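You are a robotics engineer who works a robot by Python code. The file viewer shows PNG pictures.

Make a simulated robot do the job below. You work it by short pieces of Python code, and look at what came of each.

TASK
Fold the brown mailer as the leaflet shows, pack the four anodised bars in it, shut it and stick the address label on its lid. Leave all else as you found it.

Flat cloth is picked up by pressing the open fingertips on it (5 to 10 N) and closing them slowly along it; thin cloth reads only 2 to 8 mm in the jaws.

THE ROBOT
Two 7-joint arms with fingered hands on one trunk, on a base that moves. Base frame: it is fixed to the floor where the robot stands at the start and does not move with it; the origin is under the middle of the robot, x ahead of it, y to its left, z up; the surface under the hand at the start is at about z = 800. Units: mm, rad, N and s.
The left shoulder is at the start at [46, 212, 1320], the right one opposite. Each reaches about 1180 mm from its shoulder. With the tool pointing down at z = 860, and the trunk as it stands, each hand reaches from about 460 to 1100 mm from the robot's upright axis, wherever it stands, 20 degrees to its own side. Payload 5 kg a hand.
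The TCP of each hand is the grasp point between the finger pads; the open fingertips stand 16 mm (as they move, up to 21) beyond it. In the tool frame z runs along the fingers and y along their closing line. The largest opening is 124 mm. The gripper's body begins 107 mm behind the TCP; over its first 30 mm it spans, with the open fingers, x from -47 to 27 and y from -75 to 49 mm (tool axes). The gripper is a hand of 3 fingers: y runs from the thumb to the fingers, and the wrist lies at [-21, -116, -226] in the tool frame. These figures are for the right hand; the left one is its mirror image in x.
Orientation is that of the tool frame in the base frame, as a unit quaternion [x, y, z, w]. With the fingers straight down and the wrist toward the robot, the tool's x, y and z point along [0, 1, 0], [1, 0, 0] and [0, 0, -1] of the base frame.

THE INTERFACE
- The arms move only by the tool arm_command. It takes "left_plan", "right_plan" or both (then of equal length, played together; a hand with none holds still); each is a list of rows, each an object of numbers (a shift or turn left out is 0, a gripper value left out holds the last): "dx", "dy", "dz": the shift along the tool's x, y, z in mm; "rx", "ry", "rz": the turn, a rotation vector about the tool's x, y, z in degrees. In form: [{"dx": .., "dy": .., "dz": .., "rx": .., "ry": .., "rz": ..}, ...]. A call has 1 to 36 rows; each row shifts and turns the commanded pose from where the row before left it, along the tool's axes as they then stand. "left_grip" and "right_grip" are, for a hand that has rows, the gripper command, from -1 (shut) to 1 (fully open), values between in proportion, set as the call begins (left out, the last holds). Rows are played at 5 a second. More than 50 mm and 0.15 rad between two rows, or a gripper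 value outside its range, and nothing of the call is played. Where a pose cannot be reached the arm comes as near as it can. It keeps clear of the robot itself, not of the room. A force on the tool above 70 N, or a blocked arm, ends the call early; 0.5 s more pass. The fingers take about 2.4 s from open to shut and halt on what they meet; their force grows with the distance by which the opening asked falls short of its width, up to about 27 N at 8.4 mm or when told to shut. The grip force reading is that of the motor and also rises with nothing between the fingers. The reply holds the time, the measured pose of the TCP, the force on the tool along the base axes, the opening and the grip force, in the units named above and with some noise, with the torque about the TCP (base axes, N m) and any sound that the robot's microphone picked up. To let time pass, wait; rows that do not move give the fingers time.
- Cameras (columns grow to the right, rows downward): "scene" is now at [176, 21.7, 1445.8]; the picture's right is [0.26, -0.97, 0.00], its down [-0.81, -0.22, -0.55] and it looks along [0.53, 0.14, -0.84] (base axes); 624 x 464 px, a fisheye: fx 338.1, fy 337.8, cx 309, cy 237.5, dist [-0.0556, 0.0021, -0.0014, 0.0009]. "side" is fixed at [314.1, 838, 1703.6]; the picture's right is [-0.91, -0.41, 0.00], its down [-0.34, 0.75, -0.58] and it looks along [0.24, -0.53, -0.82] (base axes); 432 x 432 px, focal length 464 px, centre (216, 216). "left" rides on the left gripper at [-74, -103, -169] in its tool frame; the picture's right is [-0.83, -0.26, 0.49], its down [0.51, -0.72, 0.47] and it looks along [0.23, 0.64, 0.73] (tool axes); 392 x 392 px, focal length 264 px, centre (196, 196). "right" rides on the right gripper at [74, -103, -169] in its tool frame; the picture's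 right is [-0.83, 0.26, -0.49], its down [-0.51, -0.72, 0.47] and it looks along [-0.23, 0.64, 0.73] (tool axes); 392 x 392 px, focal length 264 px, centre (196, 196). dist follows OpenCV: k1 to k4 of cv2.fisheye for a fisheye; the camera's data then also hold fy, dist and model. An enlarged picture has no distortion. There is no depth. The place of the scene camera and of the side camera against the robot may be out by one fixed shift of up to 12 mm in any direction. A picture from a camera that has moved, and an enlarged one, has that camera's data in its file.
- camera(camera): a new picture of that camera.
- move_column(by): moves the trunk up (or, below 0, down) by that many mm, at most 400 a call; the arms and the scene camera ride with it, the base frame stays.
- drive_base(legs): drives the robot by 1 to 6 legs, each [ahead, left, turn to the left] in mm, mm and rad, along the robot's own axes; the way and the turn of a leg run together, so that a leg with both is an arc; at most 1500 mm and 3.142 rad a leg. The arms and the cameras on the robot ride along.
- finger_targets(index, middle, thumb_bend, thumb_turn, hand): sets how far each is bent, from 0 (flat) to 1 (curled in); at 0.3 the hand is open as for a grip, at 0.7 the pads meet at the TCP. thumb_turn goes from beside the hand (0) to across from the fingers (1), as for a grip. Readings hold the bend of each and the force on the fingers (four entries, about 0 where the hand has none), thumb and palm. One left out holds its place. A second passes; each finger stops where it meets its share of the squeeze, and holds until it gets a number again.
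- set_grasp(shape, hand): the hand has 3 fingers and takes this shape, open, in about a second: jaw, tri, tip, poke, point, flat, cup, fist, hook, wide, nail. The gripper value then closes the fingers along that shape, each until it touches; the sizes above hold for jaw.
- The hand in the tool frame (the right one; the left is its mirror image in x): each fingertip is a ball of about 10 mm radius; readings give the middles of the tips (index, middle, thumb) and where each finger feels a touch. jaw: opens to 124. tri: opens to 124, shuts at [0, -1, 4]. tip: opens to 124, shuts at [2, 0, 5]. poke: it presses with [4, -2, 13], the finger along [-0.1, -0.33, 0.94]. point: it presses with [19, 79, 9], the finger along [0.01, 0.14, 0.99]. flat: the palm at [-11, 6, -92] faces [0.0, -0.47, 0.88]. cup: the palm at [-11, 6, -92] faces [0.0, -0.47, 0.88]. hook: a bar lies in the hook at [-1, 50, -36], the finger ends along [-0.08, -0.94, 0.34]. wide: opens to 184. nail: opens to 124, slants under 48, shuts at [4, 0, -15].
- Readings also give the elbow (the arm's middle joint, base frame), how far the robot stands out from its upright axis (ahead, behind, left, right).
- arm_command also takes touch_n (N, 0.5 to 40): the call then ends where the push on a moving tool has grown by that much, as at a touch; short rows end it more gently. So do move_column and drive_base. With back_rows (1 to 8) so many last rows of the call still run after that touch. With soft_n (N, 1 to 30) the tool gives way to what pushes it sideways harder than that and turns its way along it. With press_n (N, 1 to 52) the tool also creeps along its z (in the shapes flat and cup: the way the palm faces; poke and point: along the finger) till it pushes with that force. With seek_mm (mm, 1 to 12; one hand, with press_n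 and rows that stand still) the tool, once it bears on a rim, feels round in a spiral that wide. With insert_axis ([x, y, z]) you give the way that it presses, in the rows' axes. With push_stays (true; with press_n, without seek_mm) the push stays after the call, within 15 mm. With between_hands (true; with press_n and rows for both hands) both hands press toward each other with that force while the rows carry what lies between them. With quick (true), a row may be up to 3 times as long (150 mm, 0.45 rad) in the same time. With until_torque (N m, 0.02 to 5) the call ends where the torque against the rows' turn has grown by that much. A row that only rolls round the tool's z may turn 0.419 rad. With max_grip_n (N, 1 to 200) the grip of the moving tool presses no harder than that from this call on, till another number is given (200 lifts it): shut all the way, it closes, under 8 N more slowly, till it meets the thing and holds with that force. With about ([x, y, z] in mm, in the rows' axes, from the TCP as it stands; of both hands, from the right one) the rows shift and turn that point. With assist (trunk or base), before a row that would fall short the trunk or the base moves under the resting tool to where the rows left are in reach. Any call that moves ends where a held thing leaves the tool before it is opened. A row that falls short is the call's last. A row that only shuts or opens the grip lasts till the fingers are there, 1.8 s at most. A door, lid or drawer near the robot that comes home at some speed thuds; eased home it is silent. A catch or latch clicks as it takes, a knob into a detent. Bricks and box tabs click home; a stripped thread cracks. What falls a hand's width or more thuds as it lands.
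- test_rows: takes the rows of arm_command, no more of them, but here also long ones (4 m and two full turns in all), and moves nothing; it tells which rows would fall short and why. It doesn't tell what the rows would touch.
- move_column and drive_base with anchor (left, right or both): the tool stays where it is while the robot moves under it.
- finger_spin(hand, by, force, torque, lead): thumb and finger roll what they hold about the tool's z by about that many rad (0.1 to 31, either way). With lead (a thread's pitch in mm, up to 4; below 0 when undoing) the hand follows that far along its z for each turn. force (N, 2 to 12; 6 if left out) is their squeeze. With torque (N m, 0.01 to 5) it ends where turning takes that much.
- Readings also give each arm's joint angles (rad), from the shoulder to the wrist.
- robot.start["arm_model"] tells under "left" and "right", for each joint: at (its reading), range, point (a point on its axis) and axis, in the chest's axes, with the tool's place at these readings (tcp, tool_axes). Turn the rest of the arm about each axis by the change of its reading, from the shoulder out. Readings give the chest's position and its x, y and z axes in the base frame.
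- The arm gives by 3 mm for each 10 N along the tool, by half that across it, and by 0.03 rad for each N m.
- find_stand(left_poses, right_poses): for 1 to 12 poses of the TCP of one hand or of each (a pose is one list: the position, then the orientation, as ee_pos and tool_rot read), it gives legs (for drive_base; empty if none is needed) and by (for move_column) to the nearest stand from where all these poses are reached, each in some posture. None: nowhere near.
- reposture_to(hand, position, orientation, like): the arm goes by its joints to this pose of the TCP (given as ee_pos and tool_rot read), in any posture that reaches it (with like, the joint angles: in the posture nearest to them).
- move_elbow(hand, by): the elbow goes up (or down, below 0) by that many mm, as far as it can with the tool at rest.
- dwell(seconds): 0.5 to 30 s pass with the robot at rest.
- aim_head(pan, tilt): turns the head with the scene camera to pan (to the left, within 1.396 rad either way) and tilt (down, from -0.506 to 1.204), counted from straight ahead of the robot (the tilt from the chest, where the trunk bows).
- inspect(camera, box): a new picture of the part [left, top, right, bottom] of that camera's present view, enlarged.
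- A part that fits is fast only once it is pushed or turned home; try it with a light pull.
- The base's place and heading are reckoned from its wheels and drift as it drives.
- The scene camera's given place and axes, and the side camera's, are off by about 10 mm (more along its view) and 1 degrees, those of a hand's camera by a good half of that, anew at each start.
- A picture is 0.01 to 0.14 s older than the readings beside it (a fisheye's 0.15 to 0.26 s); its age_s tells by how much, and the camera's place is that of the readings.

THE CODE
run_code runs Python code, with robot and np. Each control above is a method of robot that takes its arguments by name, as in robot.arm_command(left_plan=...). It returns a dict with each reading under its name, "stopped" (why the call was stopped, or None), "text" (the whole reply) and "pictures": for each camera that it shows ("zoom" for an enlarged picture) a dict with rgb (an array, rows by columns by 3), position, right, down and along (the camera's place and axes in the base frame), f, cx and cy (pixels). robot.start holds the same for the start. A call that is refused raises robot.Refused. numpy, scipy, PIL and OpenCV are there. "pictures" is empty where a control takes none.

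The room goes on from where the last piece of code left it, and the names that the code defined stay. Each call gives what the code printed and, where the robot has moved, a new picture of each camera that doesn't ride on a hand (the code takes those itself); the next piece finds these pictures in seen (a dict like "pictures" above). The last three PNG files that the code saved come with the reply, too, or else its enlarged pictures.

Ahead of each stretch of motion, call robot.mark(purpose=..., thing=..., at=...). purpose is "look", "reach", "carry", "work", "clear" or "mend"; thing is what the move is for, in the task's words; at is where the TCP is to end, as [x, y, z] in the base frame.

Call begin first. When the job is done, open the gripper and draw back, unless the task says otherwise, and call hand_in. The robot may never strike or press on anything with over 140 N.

Request:
begin()

```text
The code runs in /workdir/runs/start0.
time_s: 0.0
left_ee_pos: [418.9, 430.5, 1016.8]
left_tool_rot: [0.707, 0.707, 0.0, 0.0]
left_contact_force: [0.1, -0.6, 0.2]
left_ft_torque: [0.0, 0.01, 0.0]
left_finger_gap: 123.3
left_gripper_force: 0.1
left_shape: jaw
left_bend: [0.3, 0.3, 0.3, 0.97]
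left_finger forces: [0.1, 0.1, 0.0, 0.0, 0.0, 0.0]
left_fingertips: [[-9.3, 70.4, 4.2], [15.3, 70.9, 4.8], [0.4, -72.0, 1.4]]
left_joint angles: [-0.112, 0.806, 0.635, 2.499, 0.923, -1.525, 0.339]
left_elbow: [-61.6, 570.7, 1022.6]
right_ee_pos: [670.4, -45.3, 1015.4]
right_tool_rot: [0.707, 0.708, 0.0, 0.0]
right_contact_force: [0.1, -0.5, -0.4]
right_ft_torque: [-0.04, -0.02, 0.04]
right_finger_gap: 123.7
right_gripper_force: 0.0
right_shape: jaw
right_bend: [0.3, 0.3, 0.3, 0.97]
right_finger forces: [0.0, 0.0, 0.0, 0.0, 0.0, 0.1]
right_fingertips: [[8.9, 70.7, 3.9], [-16.1, 72.5, 5.3], [0.0, -72.1, 2.4]]
right_joint angles: [1.023, 0.394, -0.691, 2.063, 0.347, -1.829, 0.81]
right_elbow: [355.4, -373.3, 988.3]
trunk travel left (down, up): [-506.0, 58.0]
robot x, y, heading: [-3.7, -1.5, 0.001]
stands out: [767.0, 260.0, 665.0, 464.0]
chest position: [27.3, -0.4, 1326.3]
chest axes: [[0.9476, 0.0, -0.3195], [0.0, 1.0, 0.0], [0.3195, 0.0, 0.9476]]
head pan, tilt: [0.26, 0.995]
at 0 s; pictures: scene, side
```

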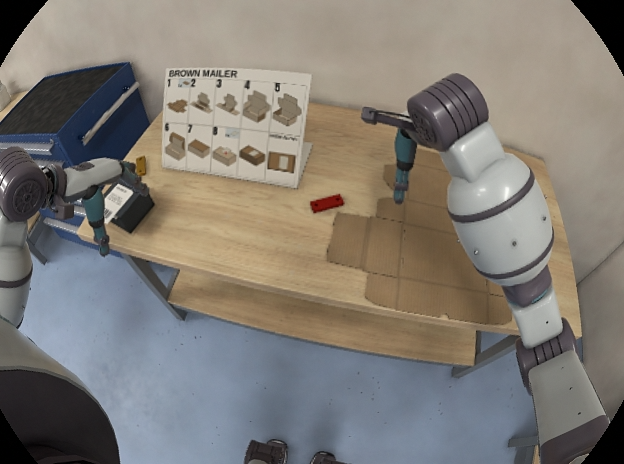

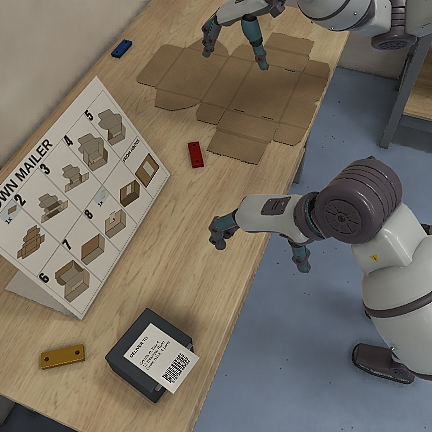

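```python
import numpy as np, cv2
from PIL import Image
def save(p,name):
    Image.fromarray(p['rgb'] if isinstance(p,dict) else p).save(name)
r=robot.inspect(camera='scene',box=[155,60,320,195])
p=r['pictures']['zoom'];print({k:v for k,v in p.items() if k!='rgb'},p['rgb'].shape)
save(p,'a.png')
r=robot.inspect(camera='scene',box=[160,72,240,128])
save(r['pictures']['zoom'],'b.png')
r=robot.inspect(camera='scene',box=[232,75,312,130])
save(r['pictures']['zoom'],'c.png')
print(robot.start.keys())
print(robot.start['arm_model'])
```

```text
{'position': array([ 176. ,   21.7, 1445.8]), 'right': array([ 0.2569, -0.9664,  0.    ]), 'down': array([-0.8102, -0.2153, -0.5451]), 'along': array([ 0.5268,  0.14  , -0.8384]), 'f': 1030.0, 'cx': 586.1, 'cy': 715.1, 'age_s': 0.226} (624, 624, 3)
dict_keys(['stopped', 'text', 'time_s', 'left_ee_pos', 'left_tool_rot', 'left_contact_force', 'left_ft_torque', 'left_finger_gap', 'left_gripper_force', 'left_shape', 'left_bend', 'left_finger forces', 'left_fingertips', 'left_joint angles', 'left_elbow', 'right_ee_pos', 'right_tool_rot', 'right_contact_force', 'right_ft_torque', 'right_finger_gap', 'right_gripper_force', 'right_shape', 'right_bend', 'right_finger forces', 'right_fingertips', 'right_joint angles', 'right_elbow', 'trunk travel left (down, up)', 'robot x, y, heading', 'stands out', 'chest position', 'chest axes', 'head pan, tilt', 'pictures', 'arm_model'])
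{'left': {'at': [-0.11188, 0.80669, 0.63582, 2.49966, 0.9238, -1.52524, 0.33894], 'range': [[-1.15192, 2.96706], [-0.40143, 2.56563], [-2.56563, 2.56563], [0.03491, 2.51327], [-2.86234, 2.86234], [-2.00713, 2.00713], [-3.00197, 3.00197]], 'point': [[20.0, 127.9, 0.0], [20.0, 211.7, 0.0], [8.9, 315.4, -98.7], [13.4, 571.9, -316.8], [116.6, 552.3, -215.7], [287.6, 452.5, 10.1], [333.0, 452.5, -20.9]], 'axis': [[0.0, -1.0, 0.0], [0.9937, 0.0, -0.1117], [0.0773, -0.722, 0.6875], [0.5253, -0.5566, -0.6436], [-0.5693, 0.3322, -0.752], [-0.1879, -0.9431, -0.2744], [-0.8254, 0.0002, 0.5645]], 'slides': [False, False, False, False, False, False, False], 'tcp': [469.3, 431.1, -166.6], 'tool_axes': [[0.0002, 1.0, -0.0001], [0.9476, -0.0002, 0.3195], [0.3195, -0.0001, -0.9476]]}, 'right': {'at': [1.02276, 0.39497, -0.69167, 2.0628, 0.34715, -1.82841, 0.81036], 'range': [[-1.15192, 2.96706], [-0.40143, 2.56563], [-2.56563, 2.56563], [0.03491, 2.51327], [-2.86234, 2.86234], [-2.00713, 2.00713], [-3.00197, 3.00197]], 'point': [[20.0, -128.0, 0.0], [20.0, -211.7, 0.0], [133.1, -267.0, -69.0], [418.8, -374.7, -211.0], [477.6, -277.9, -119.2], [527.5, -67.5, 89.2], [572.9, -67.5, 58.1]], 'axis': [[0.0, -1.0, 0.0], [-0.521, 0.0, -0.8536], [0.7879, -0.3848, -0.4809], [0.0793, -0.7109, 0.6988], [0.1662, 0.7006, 0.6939], [0.409, -0.6893, 0.598], [0.8254, -0.0001, -0.5646]], 'slides': [False, False, False, False, False, False, False], 'tcp': [709.3, -46.2, -87.5], 'tool_axes': [[0.0001, 1.0, 0.0], [0.9476, -0.0001, 0.3194], [0.3194, -0.0001, -0.9476]]}}
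at 0 s; pictures: a.png, b.png, c.png
```

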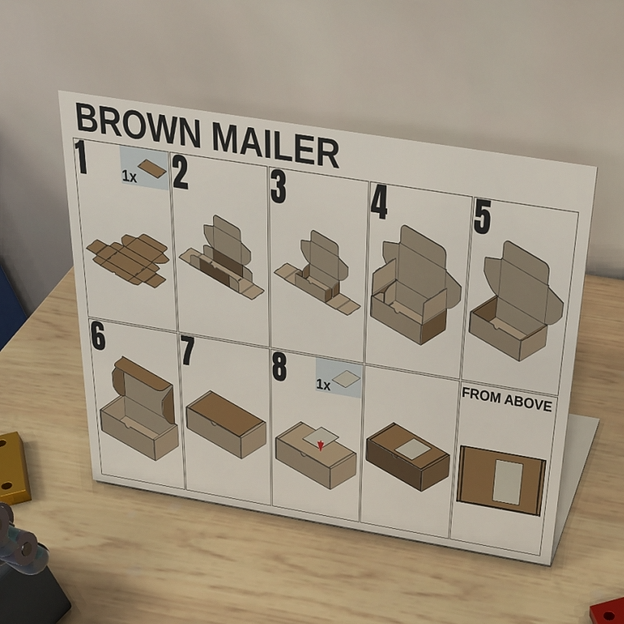

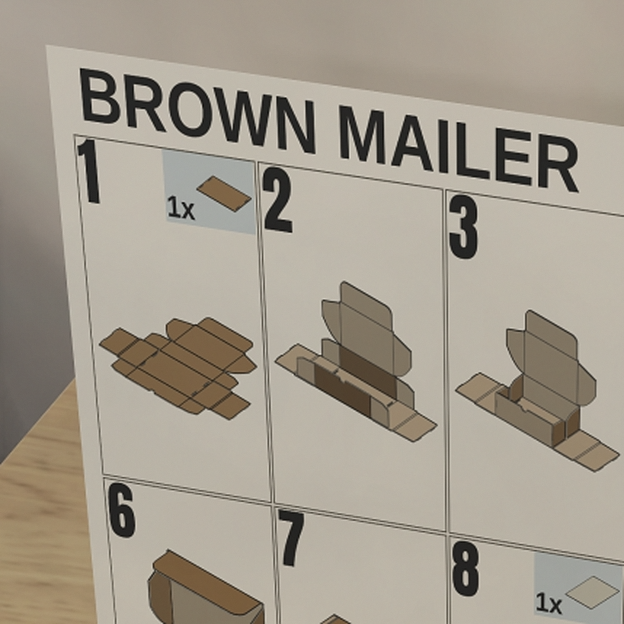

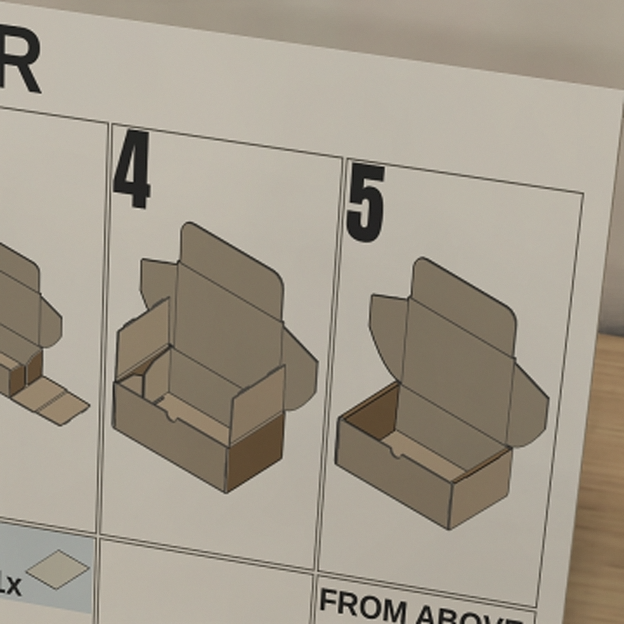

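```python
def zoom(cam,box,name=None):
    r=robot.inspect(camera=cam,box=[int(b) for b in box]); p=r['pictures']['zoom']
    if name: save(p,name)
    return p
zoom('scene',[163,92,195,120],'a.png')
zoom('scene',[187,88,217,118],'b.png')
zoom('scene',[213,90,243,120],'c.png')
```

```text
at 0 s; pictures: a.png, b.png, c.png
```

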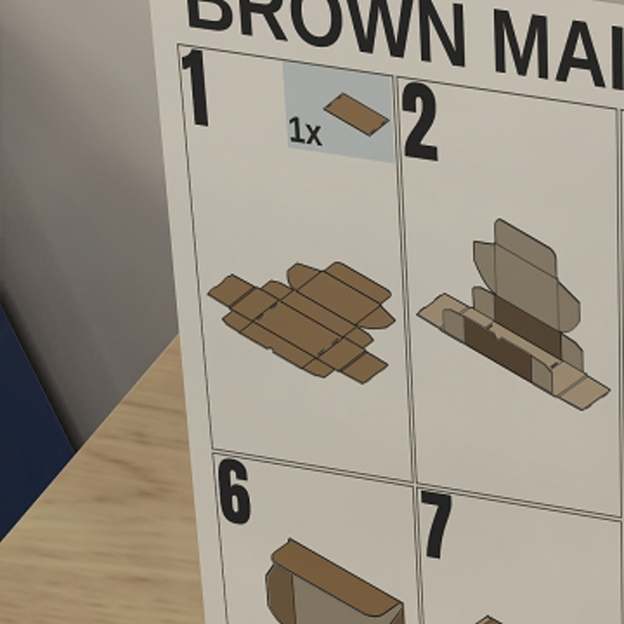

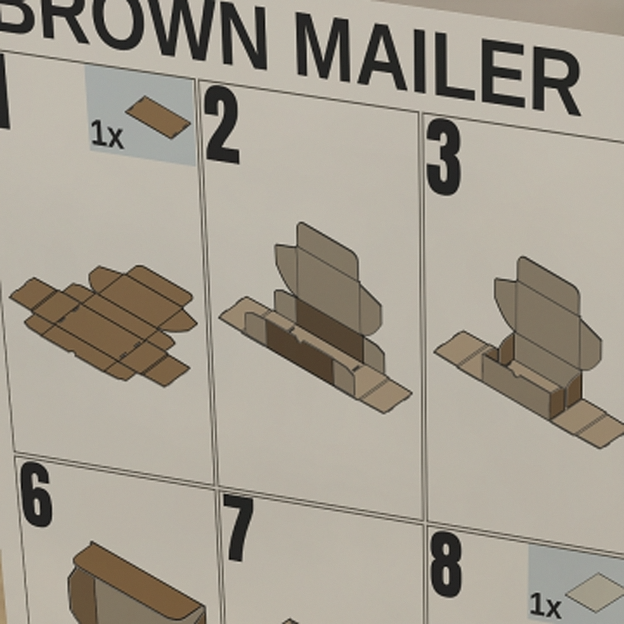

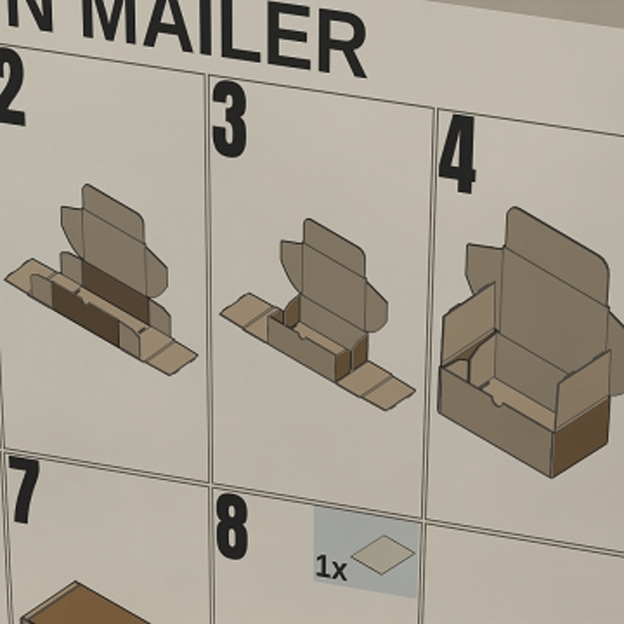

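```python
zoom('scene',[160,122,215,172],'a.png')
zoom('scene',[208,125,268,180],'b.png')
zoom('scene',[255,130,305,185],'c.png')
```

```text
at 0 s; pictures: a.png, b.png, c.png
```

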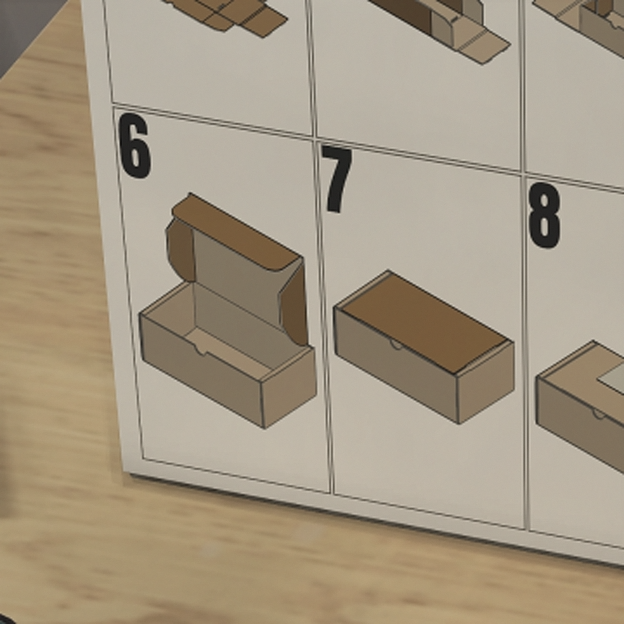

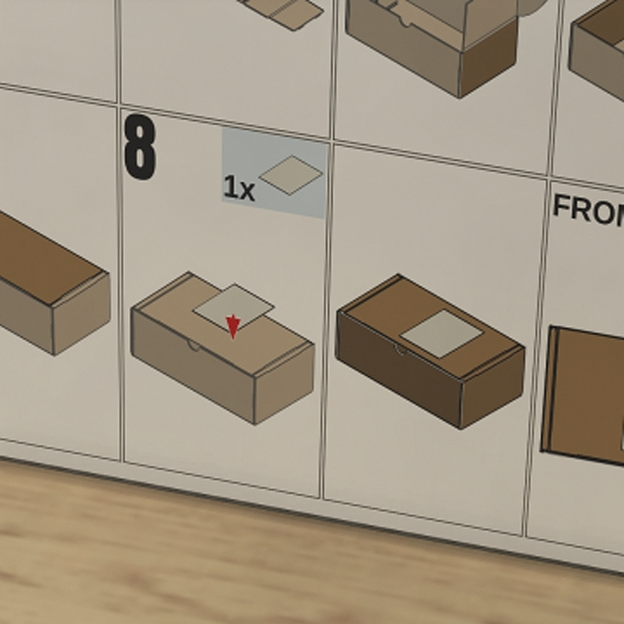

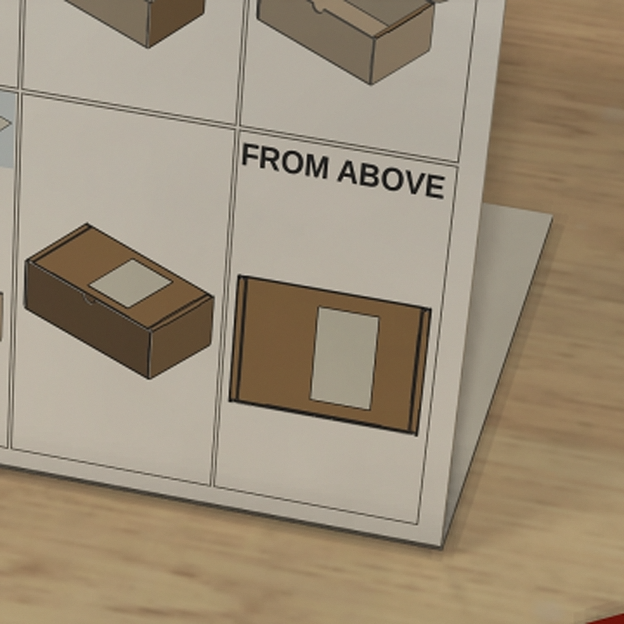

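```python
zoom('scene',[315,140,535,345],'a.png')
zoom('side',[125,10,345,190],'b.png')
zoom('side',[20,280,230,432],'c.png')
```

```text
at 0 s; pictures: a.png, b.png, c.png
```

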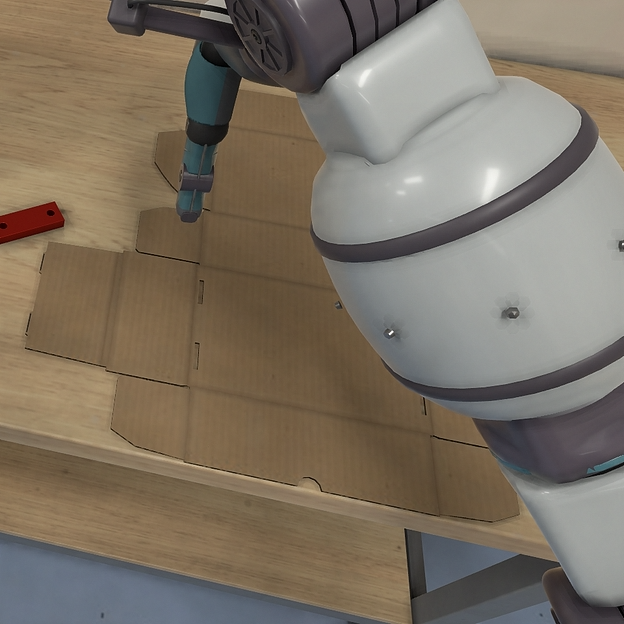

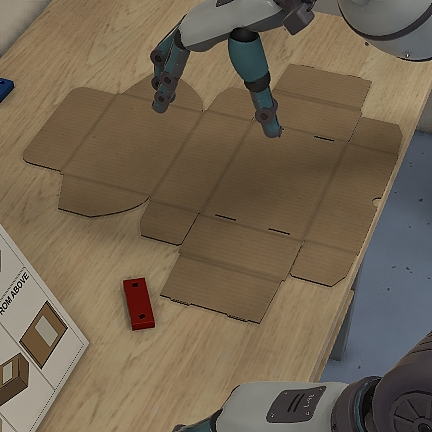

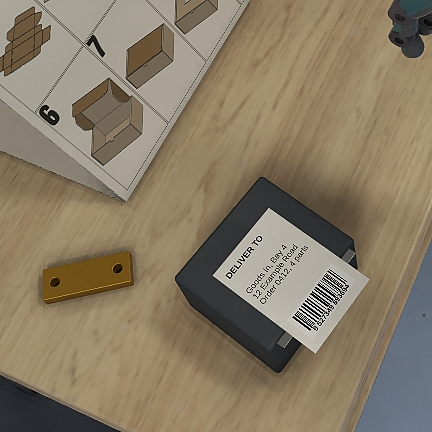

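```python
from scipy.spatial.transform import Rotation as Rot
def cam(c,name=None):
    p=robot.camera(camera=c)['pictures'][c]
    if name: save(p,name)
    return p
def proj(p,P):
    P=np.atleast_2d(np.array(P,float))-p['position']
    x=P@p['right'];y=P@p['down'];z=P@p['along']
    if p.get('dist') is not None and 'fy' in p:
        r=np.hypot(x,y);th=np.arctan2(r,z);k=p['dist']
        td=th*(1+k[0]*th**2+k[1]*th**4+k[2]*th**6+k[3]*th**8)
        s=td/np.maximum(r,1e-9)
        return np.stack([p['f']*x*s+p['cx'],p['fy']*y*s+p['cy']],-1)
    return np.stack([p['f']*x/z+p['cx'],p['f']*y/z+p['cy']],-1)
def ray(p,u,v):
    if p.get('dist') is not None and 'fy' in p:
        a=(u-p['cx'])/p['f'];b=(v-p['cy'])/p['fy'];td=np.hypot(a,b);th=td;k=p['dist']
        for i in range(20):
            th=td/(1+k[0]*th**2+k[1]*th**4+k[2]*th**6+k[3]*th**8)
        d=np.sin(th)*(a*p['right']+b*p['down'])/max(td,1e-9)+np.cos(th)*p['along']
    else:
        d=(u-p['cx'])/p['f']*p['right']+(v-p['cy'])/p['f']*p['down']+p['along']
    return d/np.linalg.norm(d)
def hit(p,u,v,z=800):
    d=ray(p,u,v);return p['position']+d*(z-p['position'][2])/d[2]
def ortho(p,x0,x1,y0,y1,z=800,s=1.5,grid=50):
    # up = +x, left=+y
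    H=int((x1-x0)*s);W=int((y1-y0)*s)
    X=x1-(np.arange(H)+.5)/s;Y=y1-(np.arange(W)+.5)/s
    XX,YY=np.meshgrid(X,Y,indexing='ij')
    uv=proj(p,np.stack([XX.ravel(),YY.ravel(),np.full(XX.size,z)],-1)).astype(np.float32)
    im=cv2.remap(p['rgb'],uv[:,0].reshape(H,W)-.5,uv[:,1].reshape(H,W)-.5,cv2.INTER_CUBIC)
    if grid:
        for x in np.arange(np.ceil(x0/grid)*grid,x1,grid):
            r=int((x1-x)*s);cv2.line(im,(0,r),(8,r),(0,255,255),1);cv2.putText(im,str(int(x)),(9,r+4),0,.38,(0,255,255),1)
            for y in np.arange(np.ceil(y0/grid)*grid,y1,grid):
                c=int((y1-y)*s);cv2.circle(im,(c,r),1,(0,255,255),-1)
        for y in np.arange(np.ceil(y0/grid)*grid,y1,grid):
            c=int((y1-y)*s);cv2.line(im,(c,0),(c,8),(0,255,255),1);cv2.putText(im,str(int(y)),(c-14,20),0,.38,(0,255,255),1)
    return im
pr=cam('right');pl=cam('left')
print({k:v for k,v in robot.start['pictures']['scene'].items() if k!='rgb'})
save(np.hstack([pl['rgb'],pr['rgb']]),'a.png')
S0=robot.start['pictures']['scene'];D0=robot.start['pictures']['side']
save(ortho(S0,300,1150,-600,800,s=.8,grid=100),'b.png')
save(ortho(D0,300,1150,-600,800,s=.8,grid=100),'c.png')
```

```text
{'position': array([ 176. ,   21.7, 1445.8]), 'right': array([ 0.2569, -0.9664,  0.    ]), 'down': array([-0.8102, -0.2153, -0.5451]), 'along': array([ 0.5268,  0.14  , -0.8384]), 'f': 338.1, 'cx': 309.0, 'cy': 237.5, 'fy': 337.8, 'dist': array([-0.0556,  0.0021, -0.0014,  0.0009]), 'model': 'fisheye', 'age_s': 0.226}
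at 0 s; pictures: a.png, b.png, c.png
```

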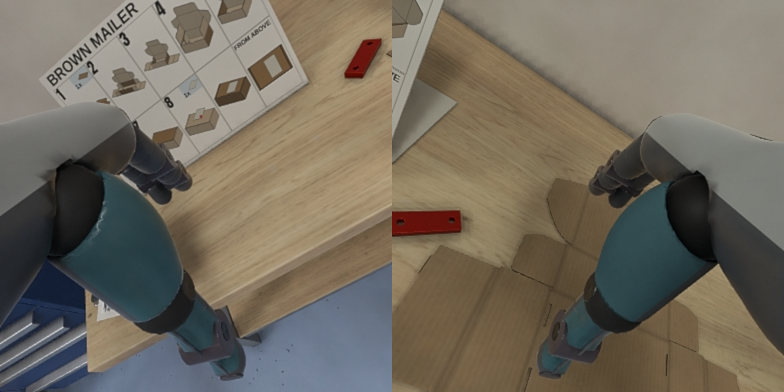

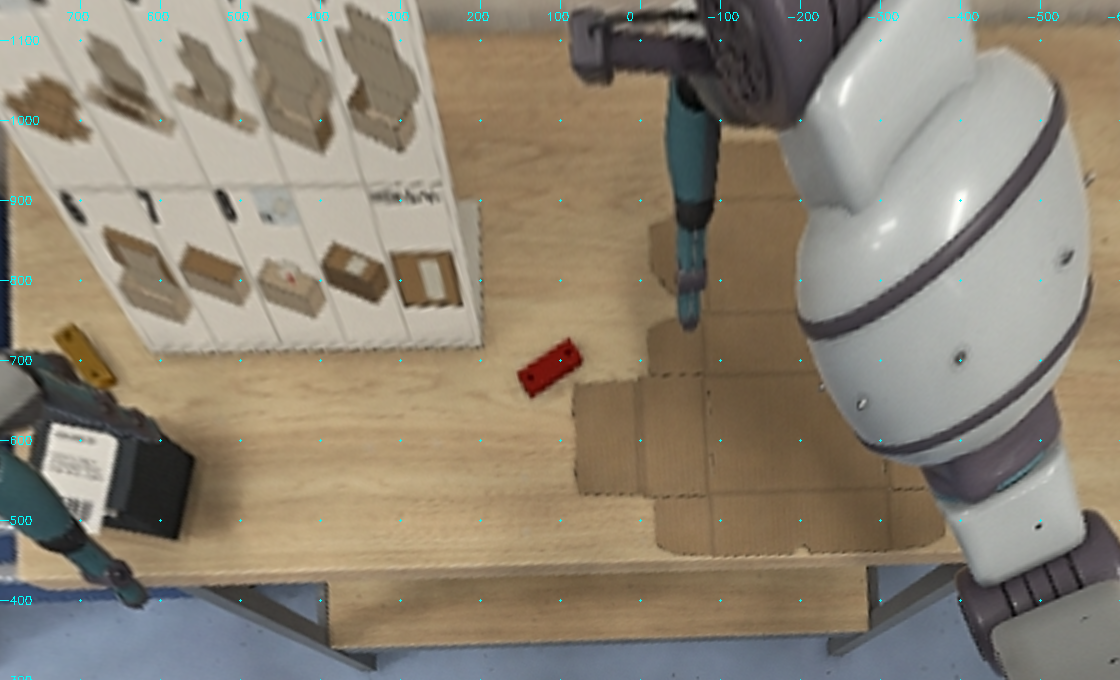

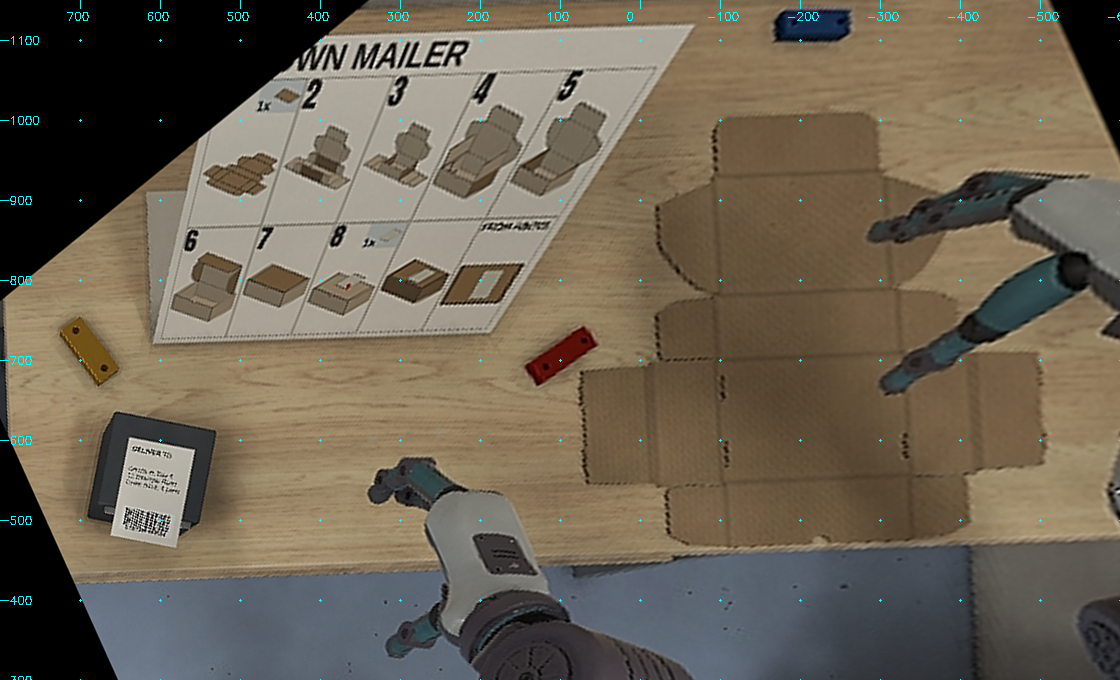

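```python
zoom('side',[90,0,260,130],'a.png')
zoom('side',[260,0,432,172],'b.png')
zoom('scene',[440,110,624,350],'c.png')
```

```text
at 0 s; pictures: a.png, b.png, c.png
```

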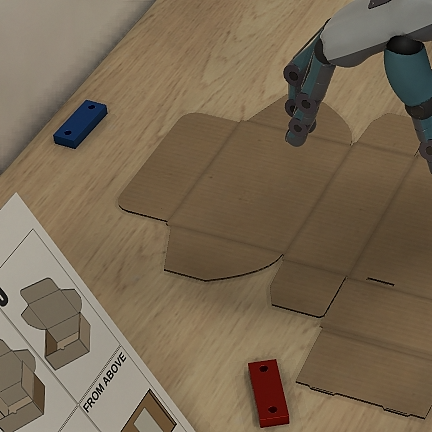

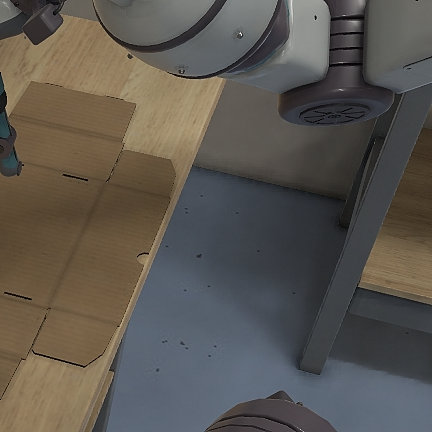

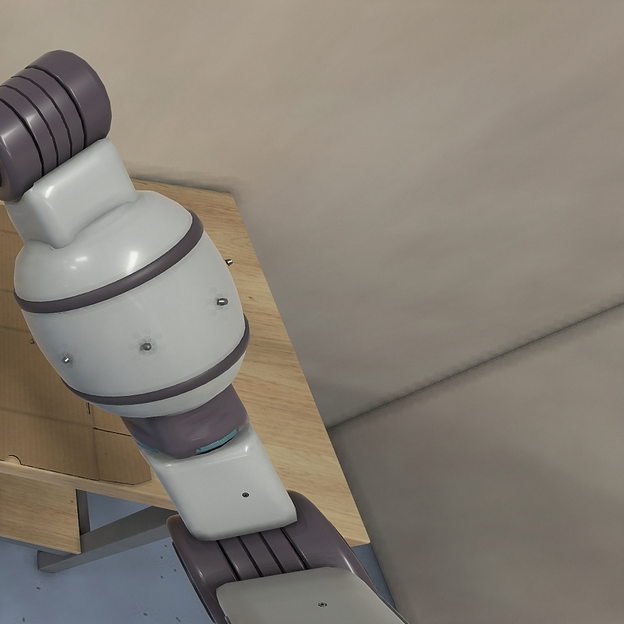

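```python
import time
z1=zoom('side',[198,105,278,185],'a.png')
z2=zoom('side',[130,50,210,130],'b.png')
z3=zoom('side',[255,85,335,165],'c.png')
```

```text
at 0 s; pictures: a.png, b.png, c.png
```

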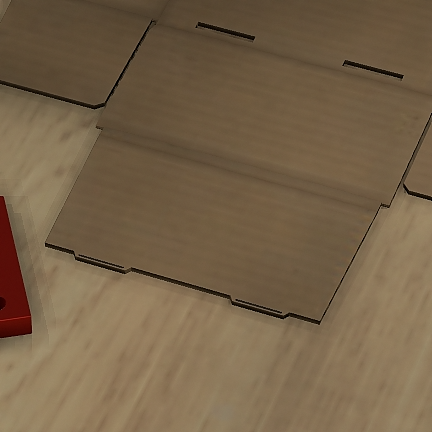

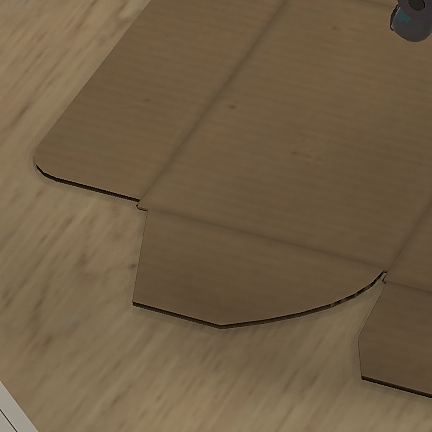

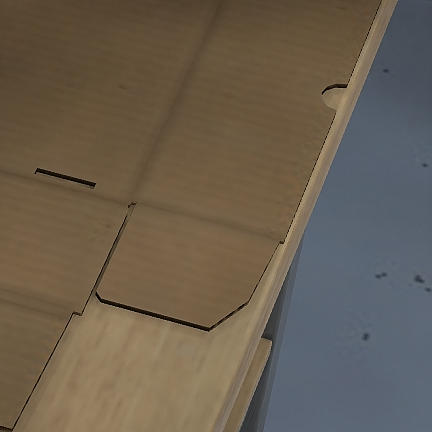

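```python
z4=zoom('scene',[320,195,424,299],'a.png')
z5=zoom('right',[0,220,172,392],'b.png')
z6=zoom('scene',[360,250,520,340],'c.png')
```

```text
at 0 s; pictures: a.png, b.png, c.png
```

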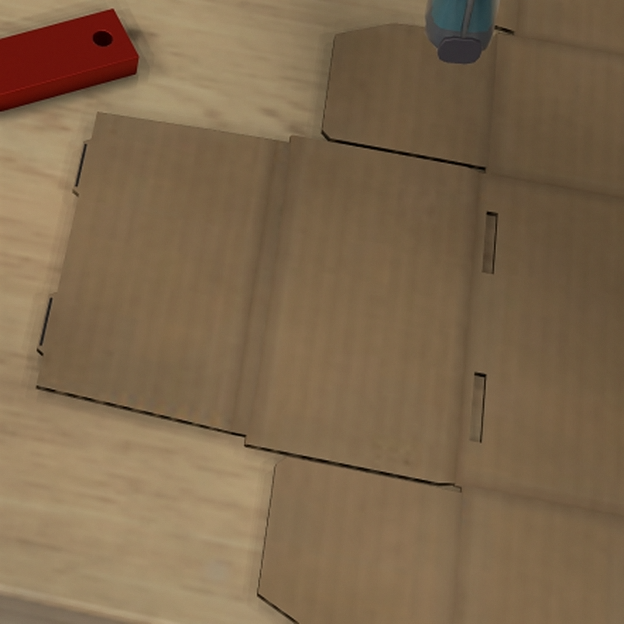

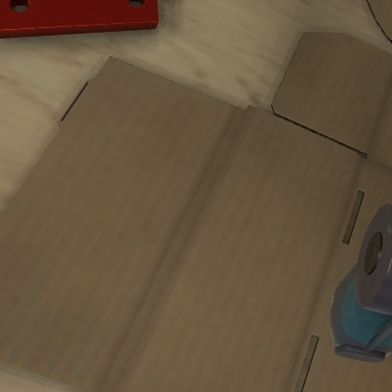

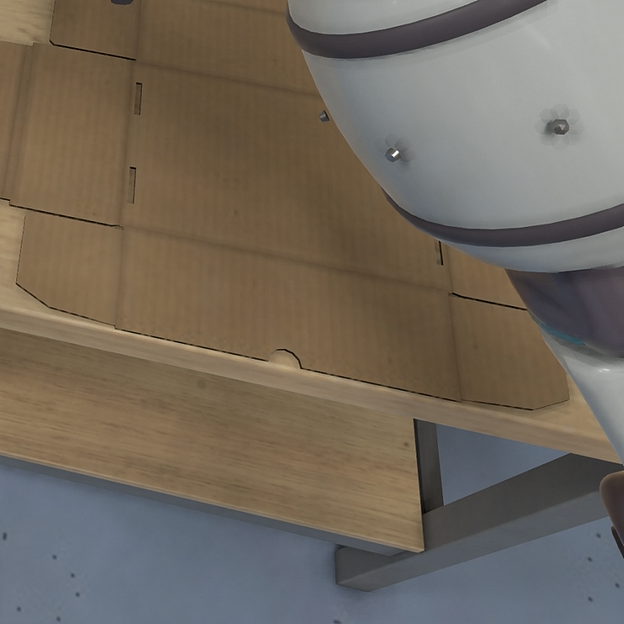

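```python
def mosaic(camname,base,x0,x1,y0,y1,z=800,s=2,tile=100):
    H=int((x1-x0)*s);W=int((y1-y0)*s)
    X=x1-(np.arange(H)+.5)/s;Y=y1-(np.arange(W)+.5)/s
    XX,YY=np.meshgrid(X,Y,indexing='ij');P=np.stack([XX.ravel(),YY.ravel(),np.full(XX.size,z)],-1)
    uv=proj(base,P);h,w=base['rgb'].shape[:2]
    u0,v0=np.clip(uv.min(0),0,[w,h]);u1,v1=np.clip(uv.max(0),0,[w,h])
    out=np.zeros((H,W,3),np.uint8);zs=[]
    for u in np.arange(u0,u1,tile-10):
        for v in np.arange(v0,v1,tile-10):
            a=min(u,w-tile);b=min(v,h-tile)
            m=(uv[:,0]>a)&(uv[:,0]<a+tile)&(uv[:,1]>b)&(uv[:,1]<b+tile)
            if m.sum()<50: continue
            p=zoom(camname,[a,b,a+tile,b+tile]);zs.append(p)
            q=proj(p,P).astype(np.float32);n=p['rgb'].shape[0]
            im=cv2.remap(p['rgb'],q[:,0].reshape(H,W)-.5,q[:,1].reshape(H,W)-.5,cv2.INTER_CUBIC)
            ok=((q>3)&(q<n-3)).all(1).reshape(H,W);out[ok]=im[ok]
    return out,zs
def grid(im,x0,x1,y0,y1,s,g=50):
    im=im.copy()
    for x in np.arange(np.ceil(x0/g)*g,x1,g):
        r=int((x1-x)*s);cv2.putText(im,str(int(x)),(2,r+4),0,.38,(0,255,255),1)
        for y in np.arange(np.ceil(y0/g)*g,y1,g):
            c=int((y1-y)*s);cv2.circle(im,(c,r),1,(0,255,255),-1)
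    for y in np.arange(np.ceil(y0/g)*g,y1,g):
        c=int((y1-y)*s);cv2.putText(im,str(int(y)),(c-14,12),0,.38,(0,255,255),1)
    return im
B=(420,1160,-560,200)
mS,zS=mosaic('scene',S0,*B,s=1.5);mD,zD=mosaic('side',D0,*B,s=1.5,tile=72)
mR,zR=mosaic('right',pr,*B,s=1.5,tile=130)
save(grid(mS,*B,1.5),'a.png');save(grid(mD,*B,1.5),'b.png');save(grid(mR,*B,1.5),'c.png')
```

```text
at 0 s; pictures: a.png, b.png, c.png
```

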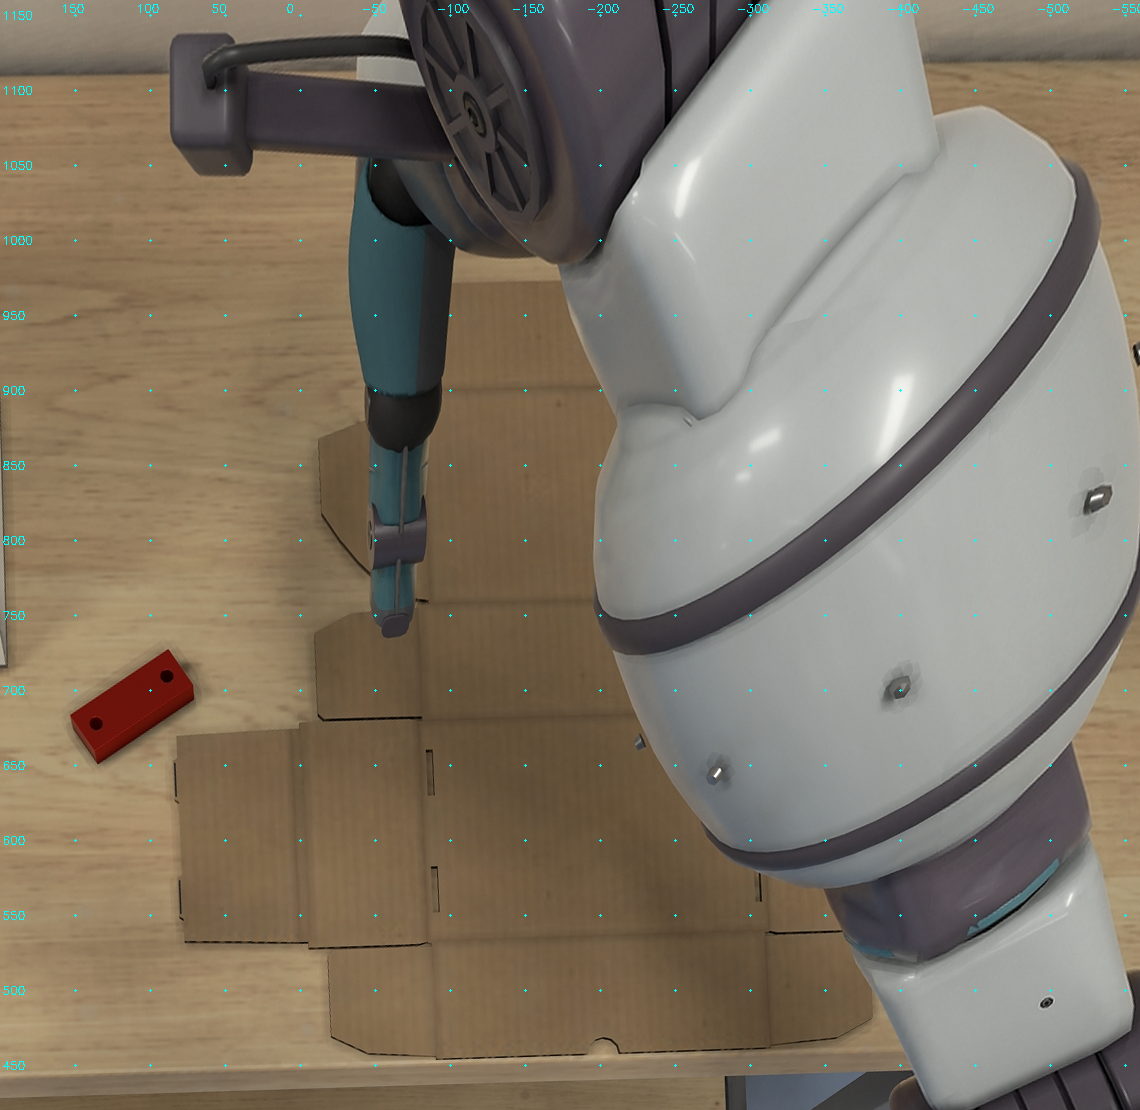

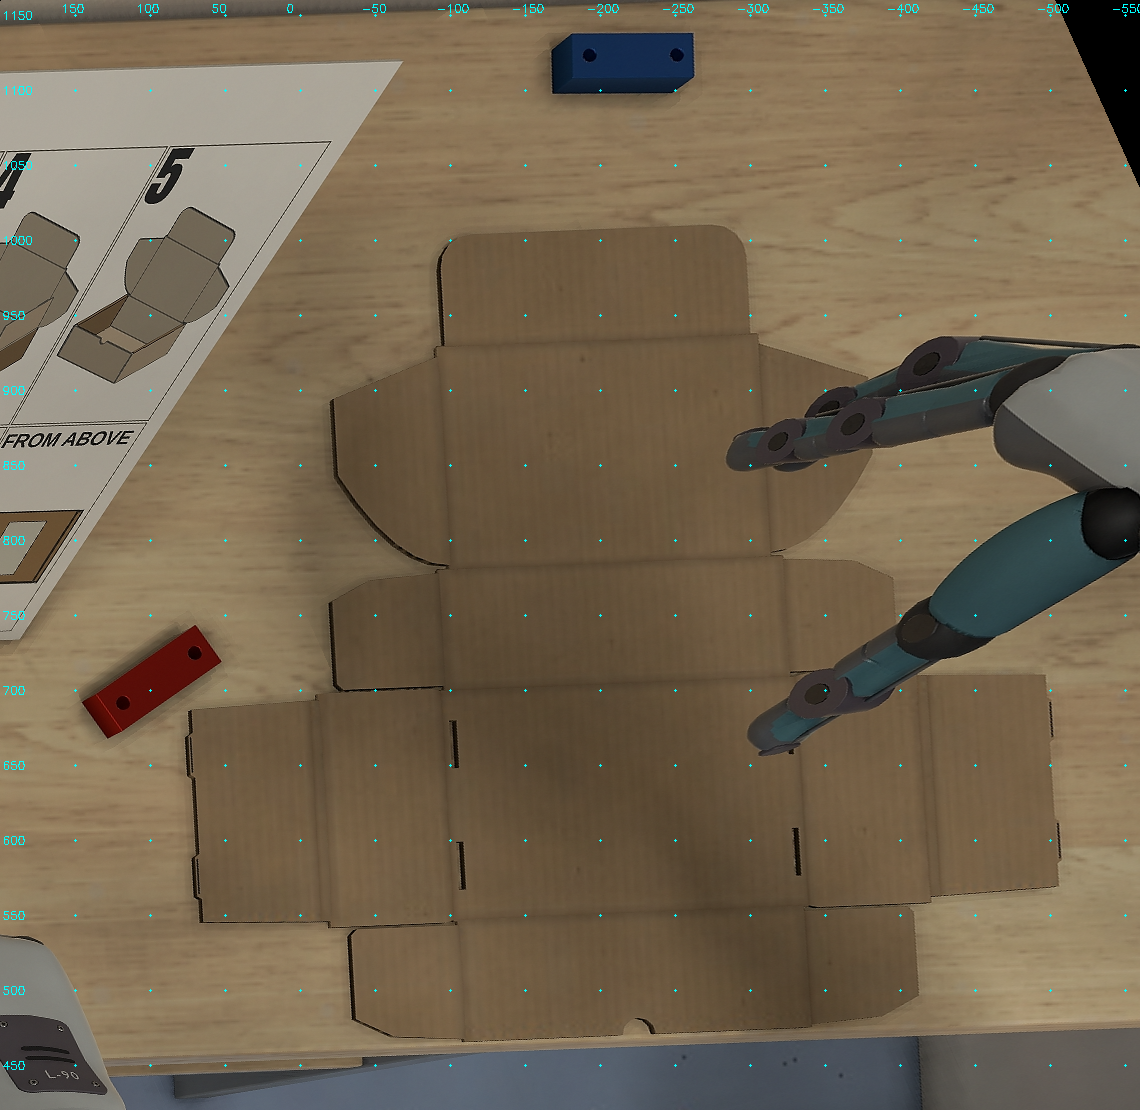

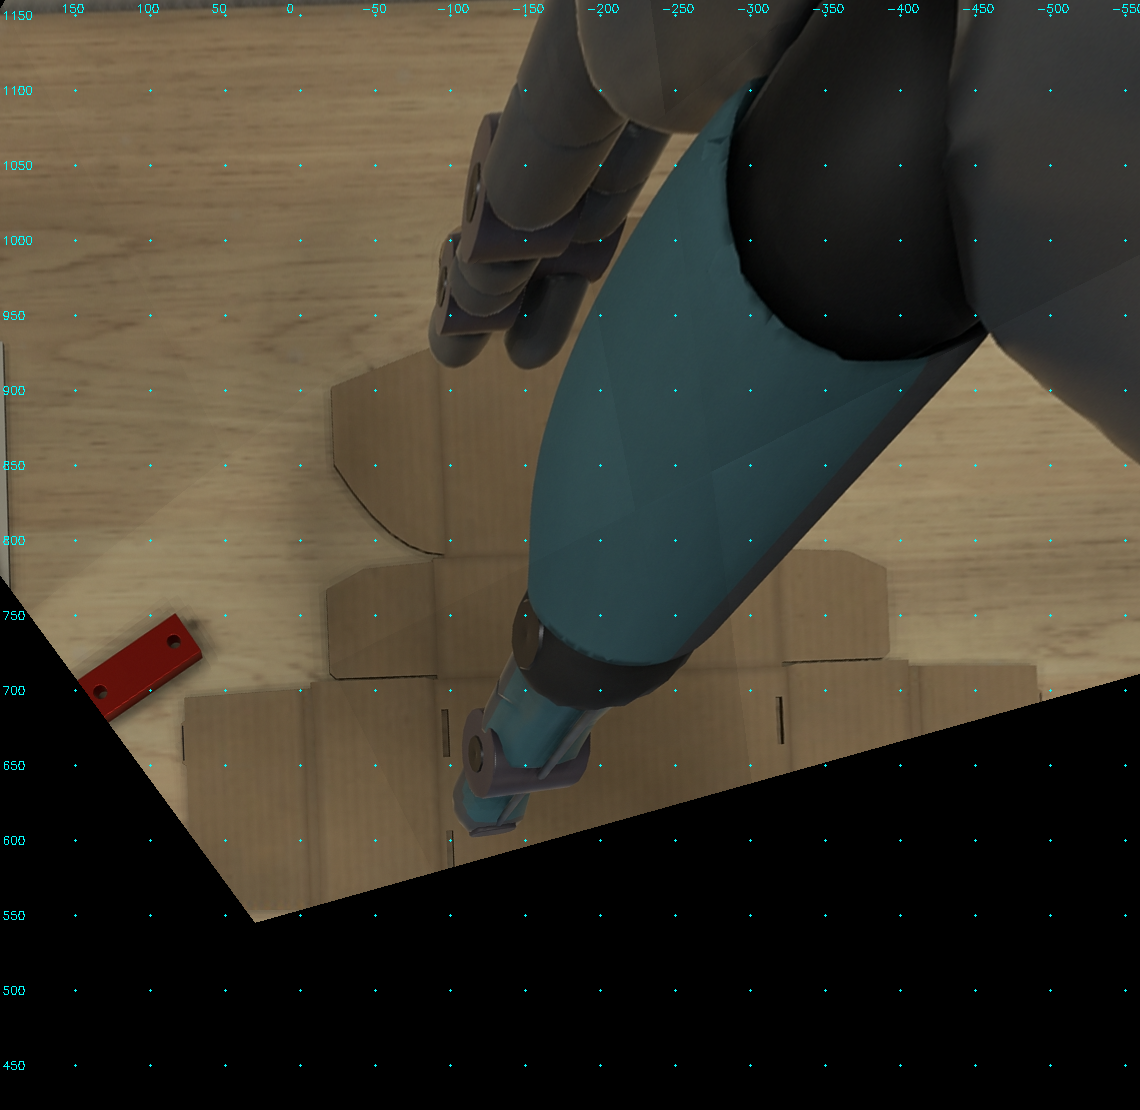

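```python
def pose(r,h):
    return np.array(r[h+'_ee_pos'],float),Rot.from_quat(r[h+'_tool_rot']).as_matrix()
def tips(r,h):
    p,R=pose(r,h);return p+np.array(r[h+'_fingertips'])@R.T
st=robot.start
def look_at(camname,base,P,half=30):
    u,v=proj(base,P)[0];h,w=base['rgb'].shape[:2]
    a=np.clip(u-half,0,w-2*half);b=np.clip(v-half,0,h-2*half)
    return zoom(camname,[a,b,a+2*half,b+2*half])
def draw_balls(p,Ps,rad=10,col=(255,255,0)):
    im=p['rgb'].copy()
    for P in Ps:
        u,v=proj(p,P)[0];d=(P-p['position'])@p['along']
        cv2.circle(im,(int(u),int(v)),int(rad*p['f']/d),col,1)
    return im
def ticks(im,step=50):
    im=im.copy()
    for u in range(0,im.shape[1],step):
        cv2.line(im,(u,0),(u,5),(0,255,255),1);cv2.putText(im,str(u),(u+1,14),0,.33,(0,255,255),1)
    for v in range(step,im.shape[0],step):
        cv2.line(im,(0,v),(5,v),(0,255,255),1);cv2.putText(im,str(v),(6,v+4),0,.33,(0,255,255),1)
    return im
TR=tips(st,'right');TL=tips(st,'left')
c1=look_at('scene',S0,TR[2],52);c2=look_at('scene',S0,TL.mean(0),52)
c3=look_at('side',D0,TR.mean(0),45);c4=look_at('side',D0,TL[0],36);c5=look_at('side',D0,TL[2],36)
save(np.hstack([draw_balls(c1,TR),draw_balls(c2,TL)]),'a.png')
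save(np.hstack([draw_balls(c3,TR),draw_balls(c4,TL),draw_balls(c5,TL)]),'b.png')
c6=look_at('right',pr,TR[0],50);c7=look_at('right',pr,TR[2],50);c8=look_at('left',pl,TL[0],50);c9=look_at('left',pl,TL[2],50)
save(np.vstack([np.hstack([draw_balls(c6,TR),draw_balls(c7,TR)]),np.hstack([draw_balls(c8,TL),draw_balls(c9,TL)])]),'c.png')
```

```text
at 0 s; pictures: a.png, b.png, c.png
```

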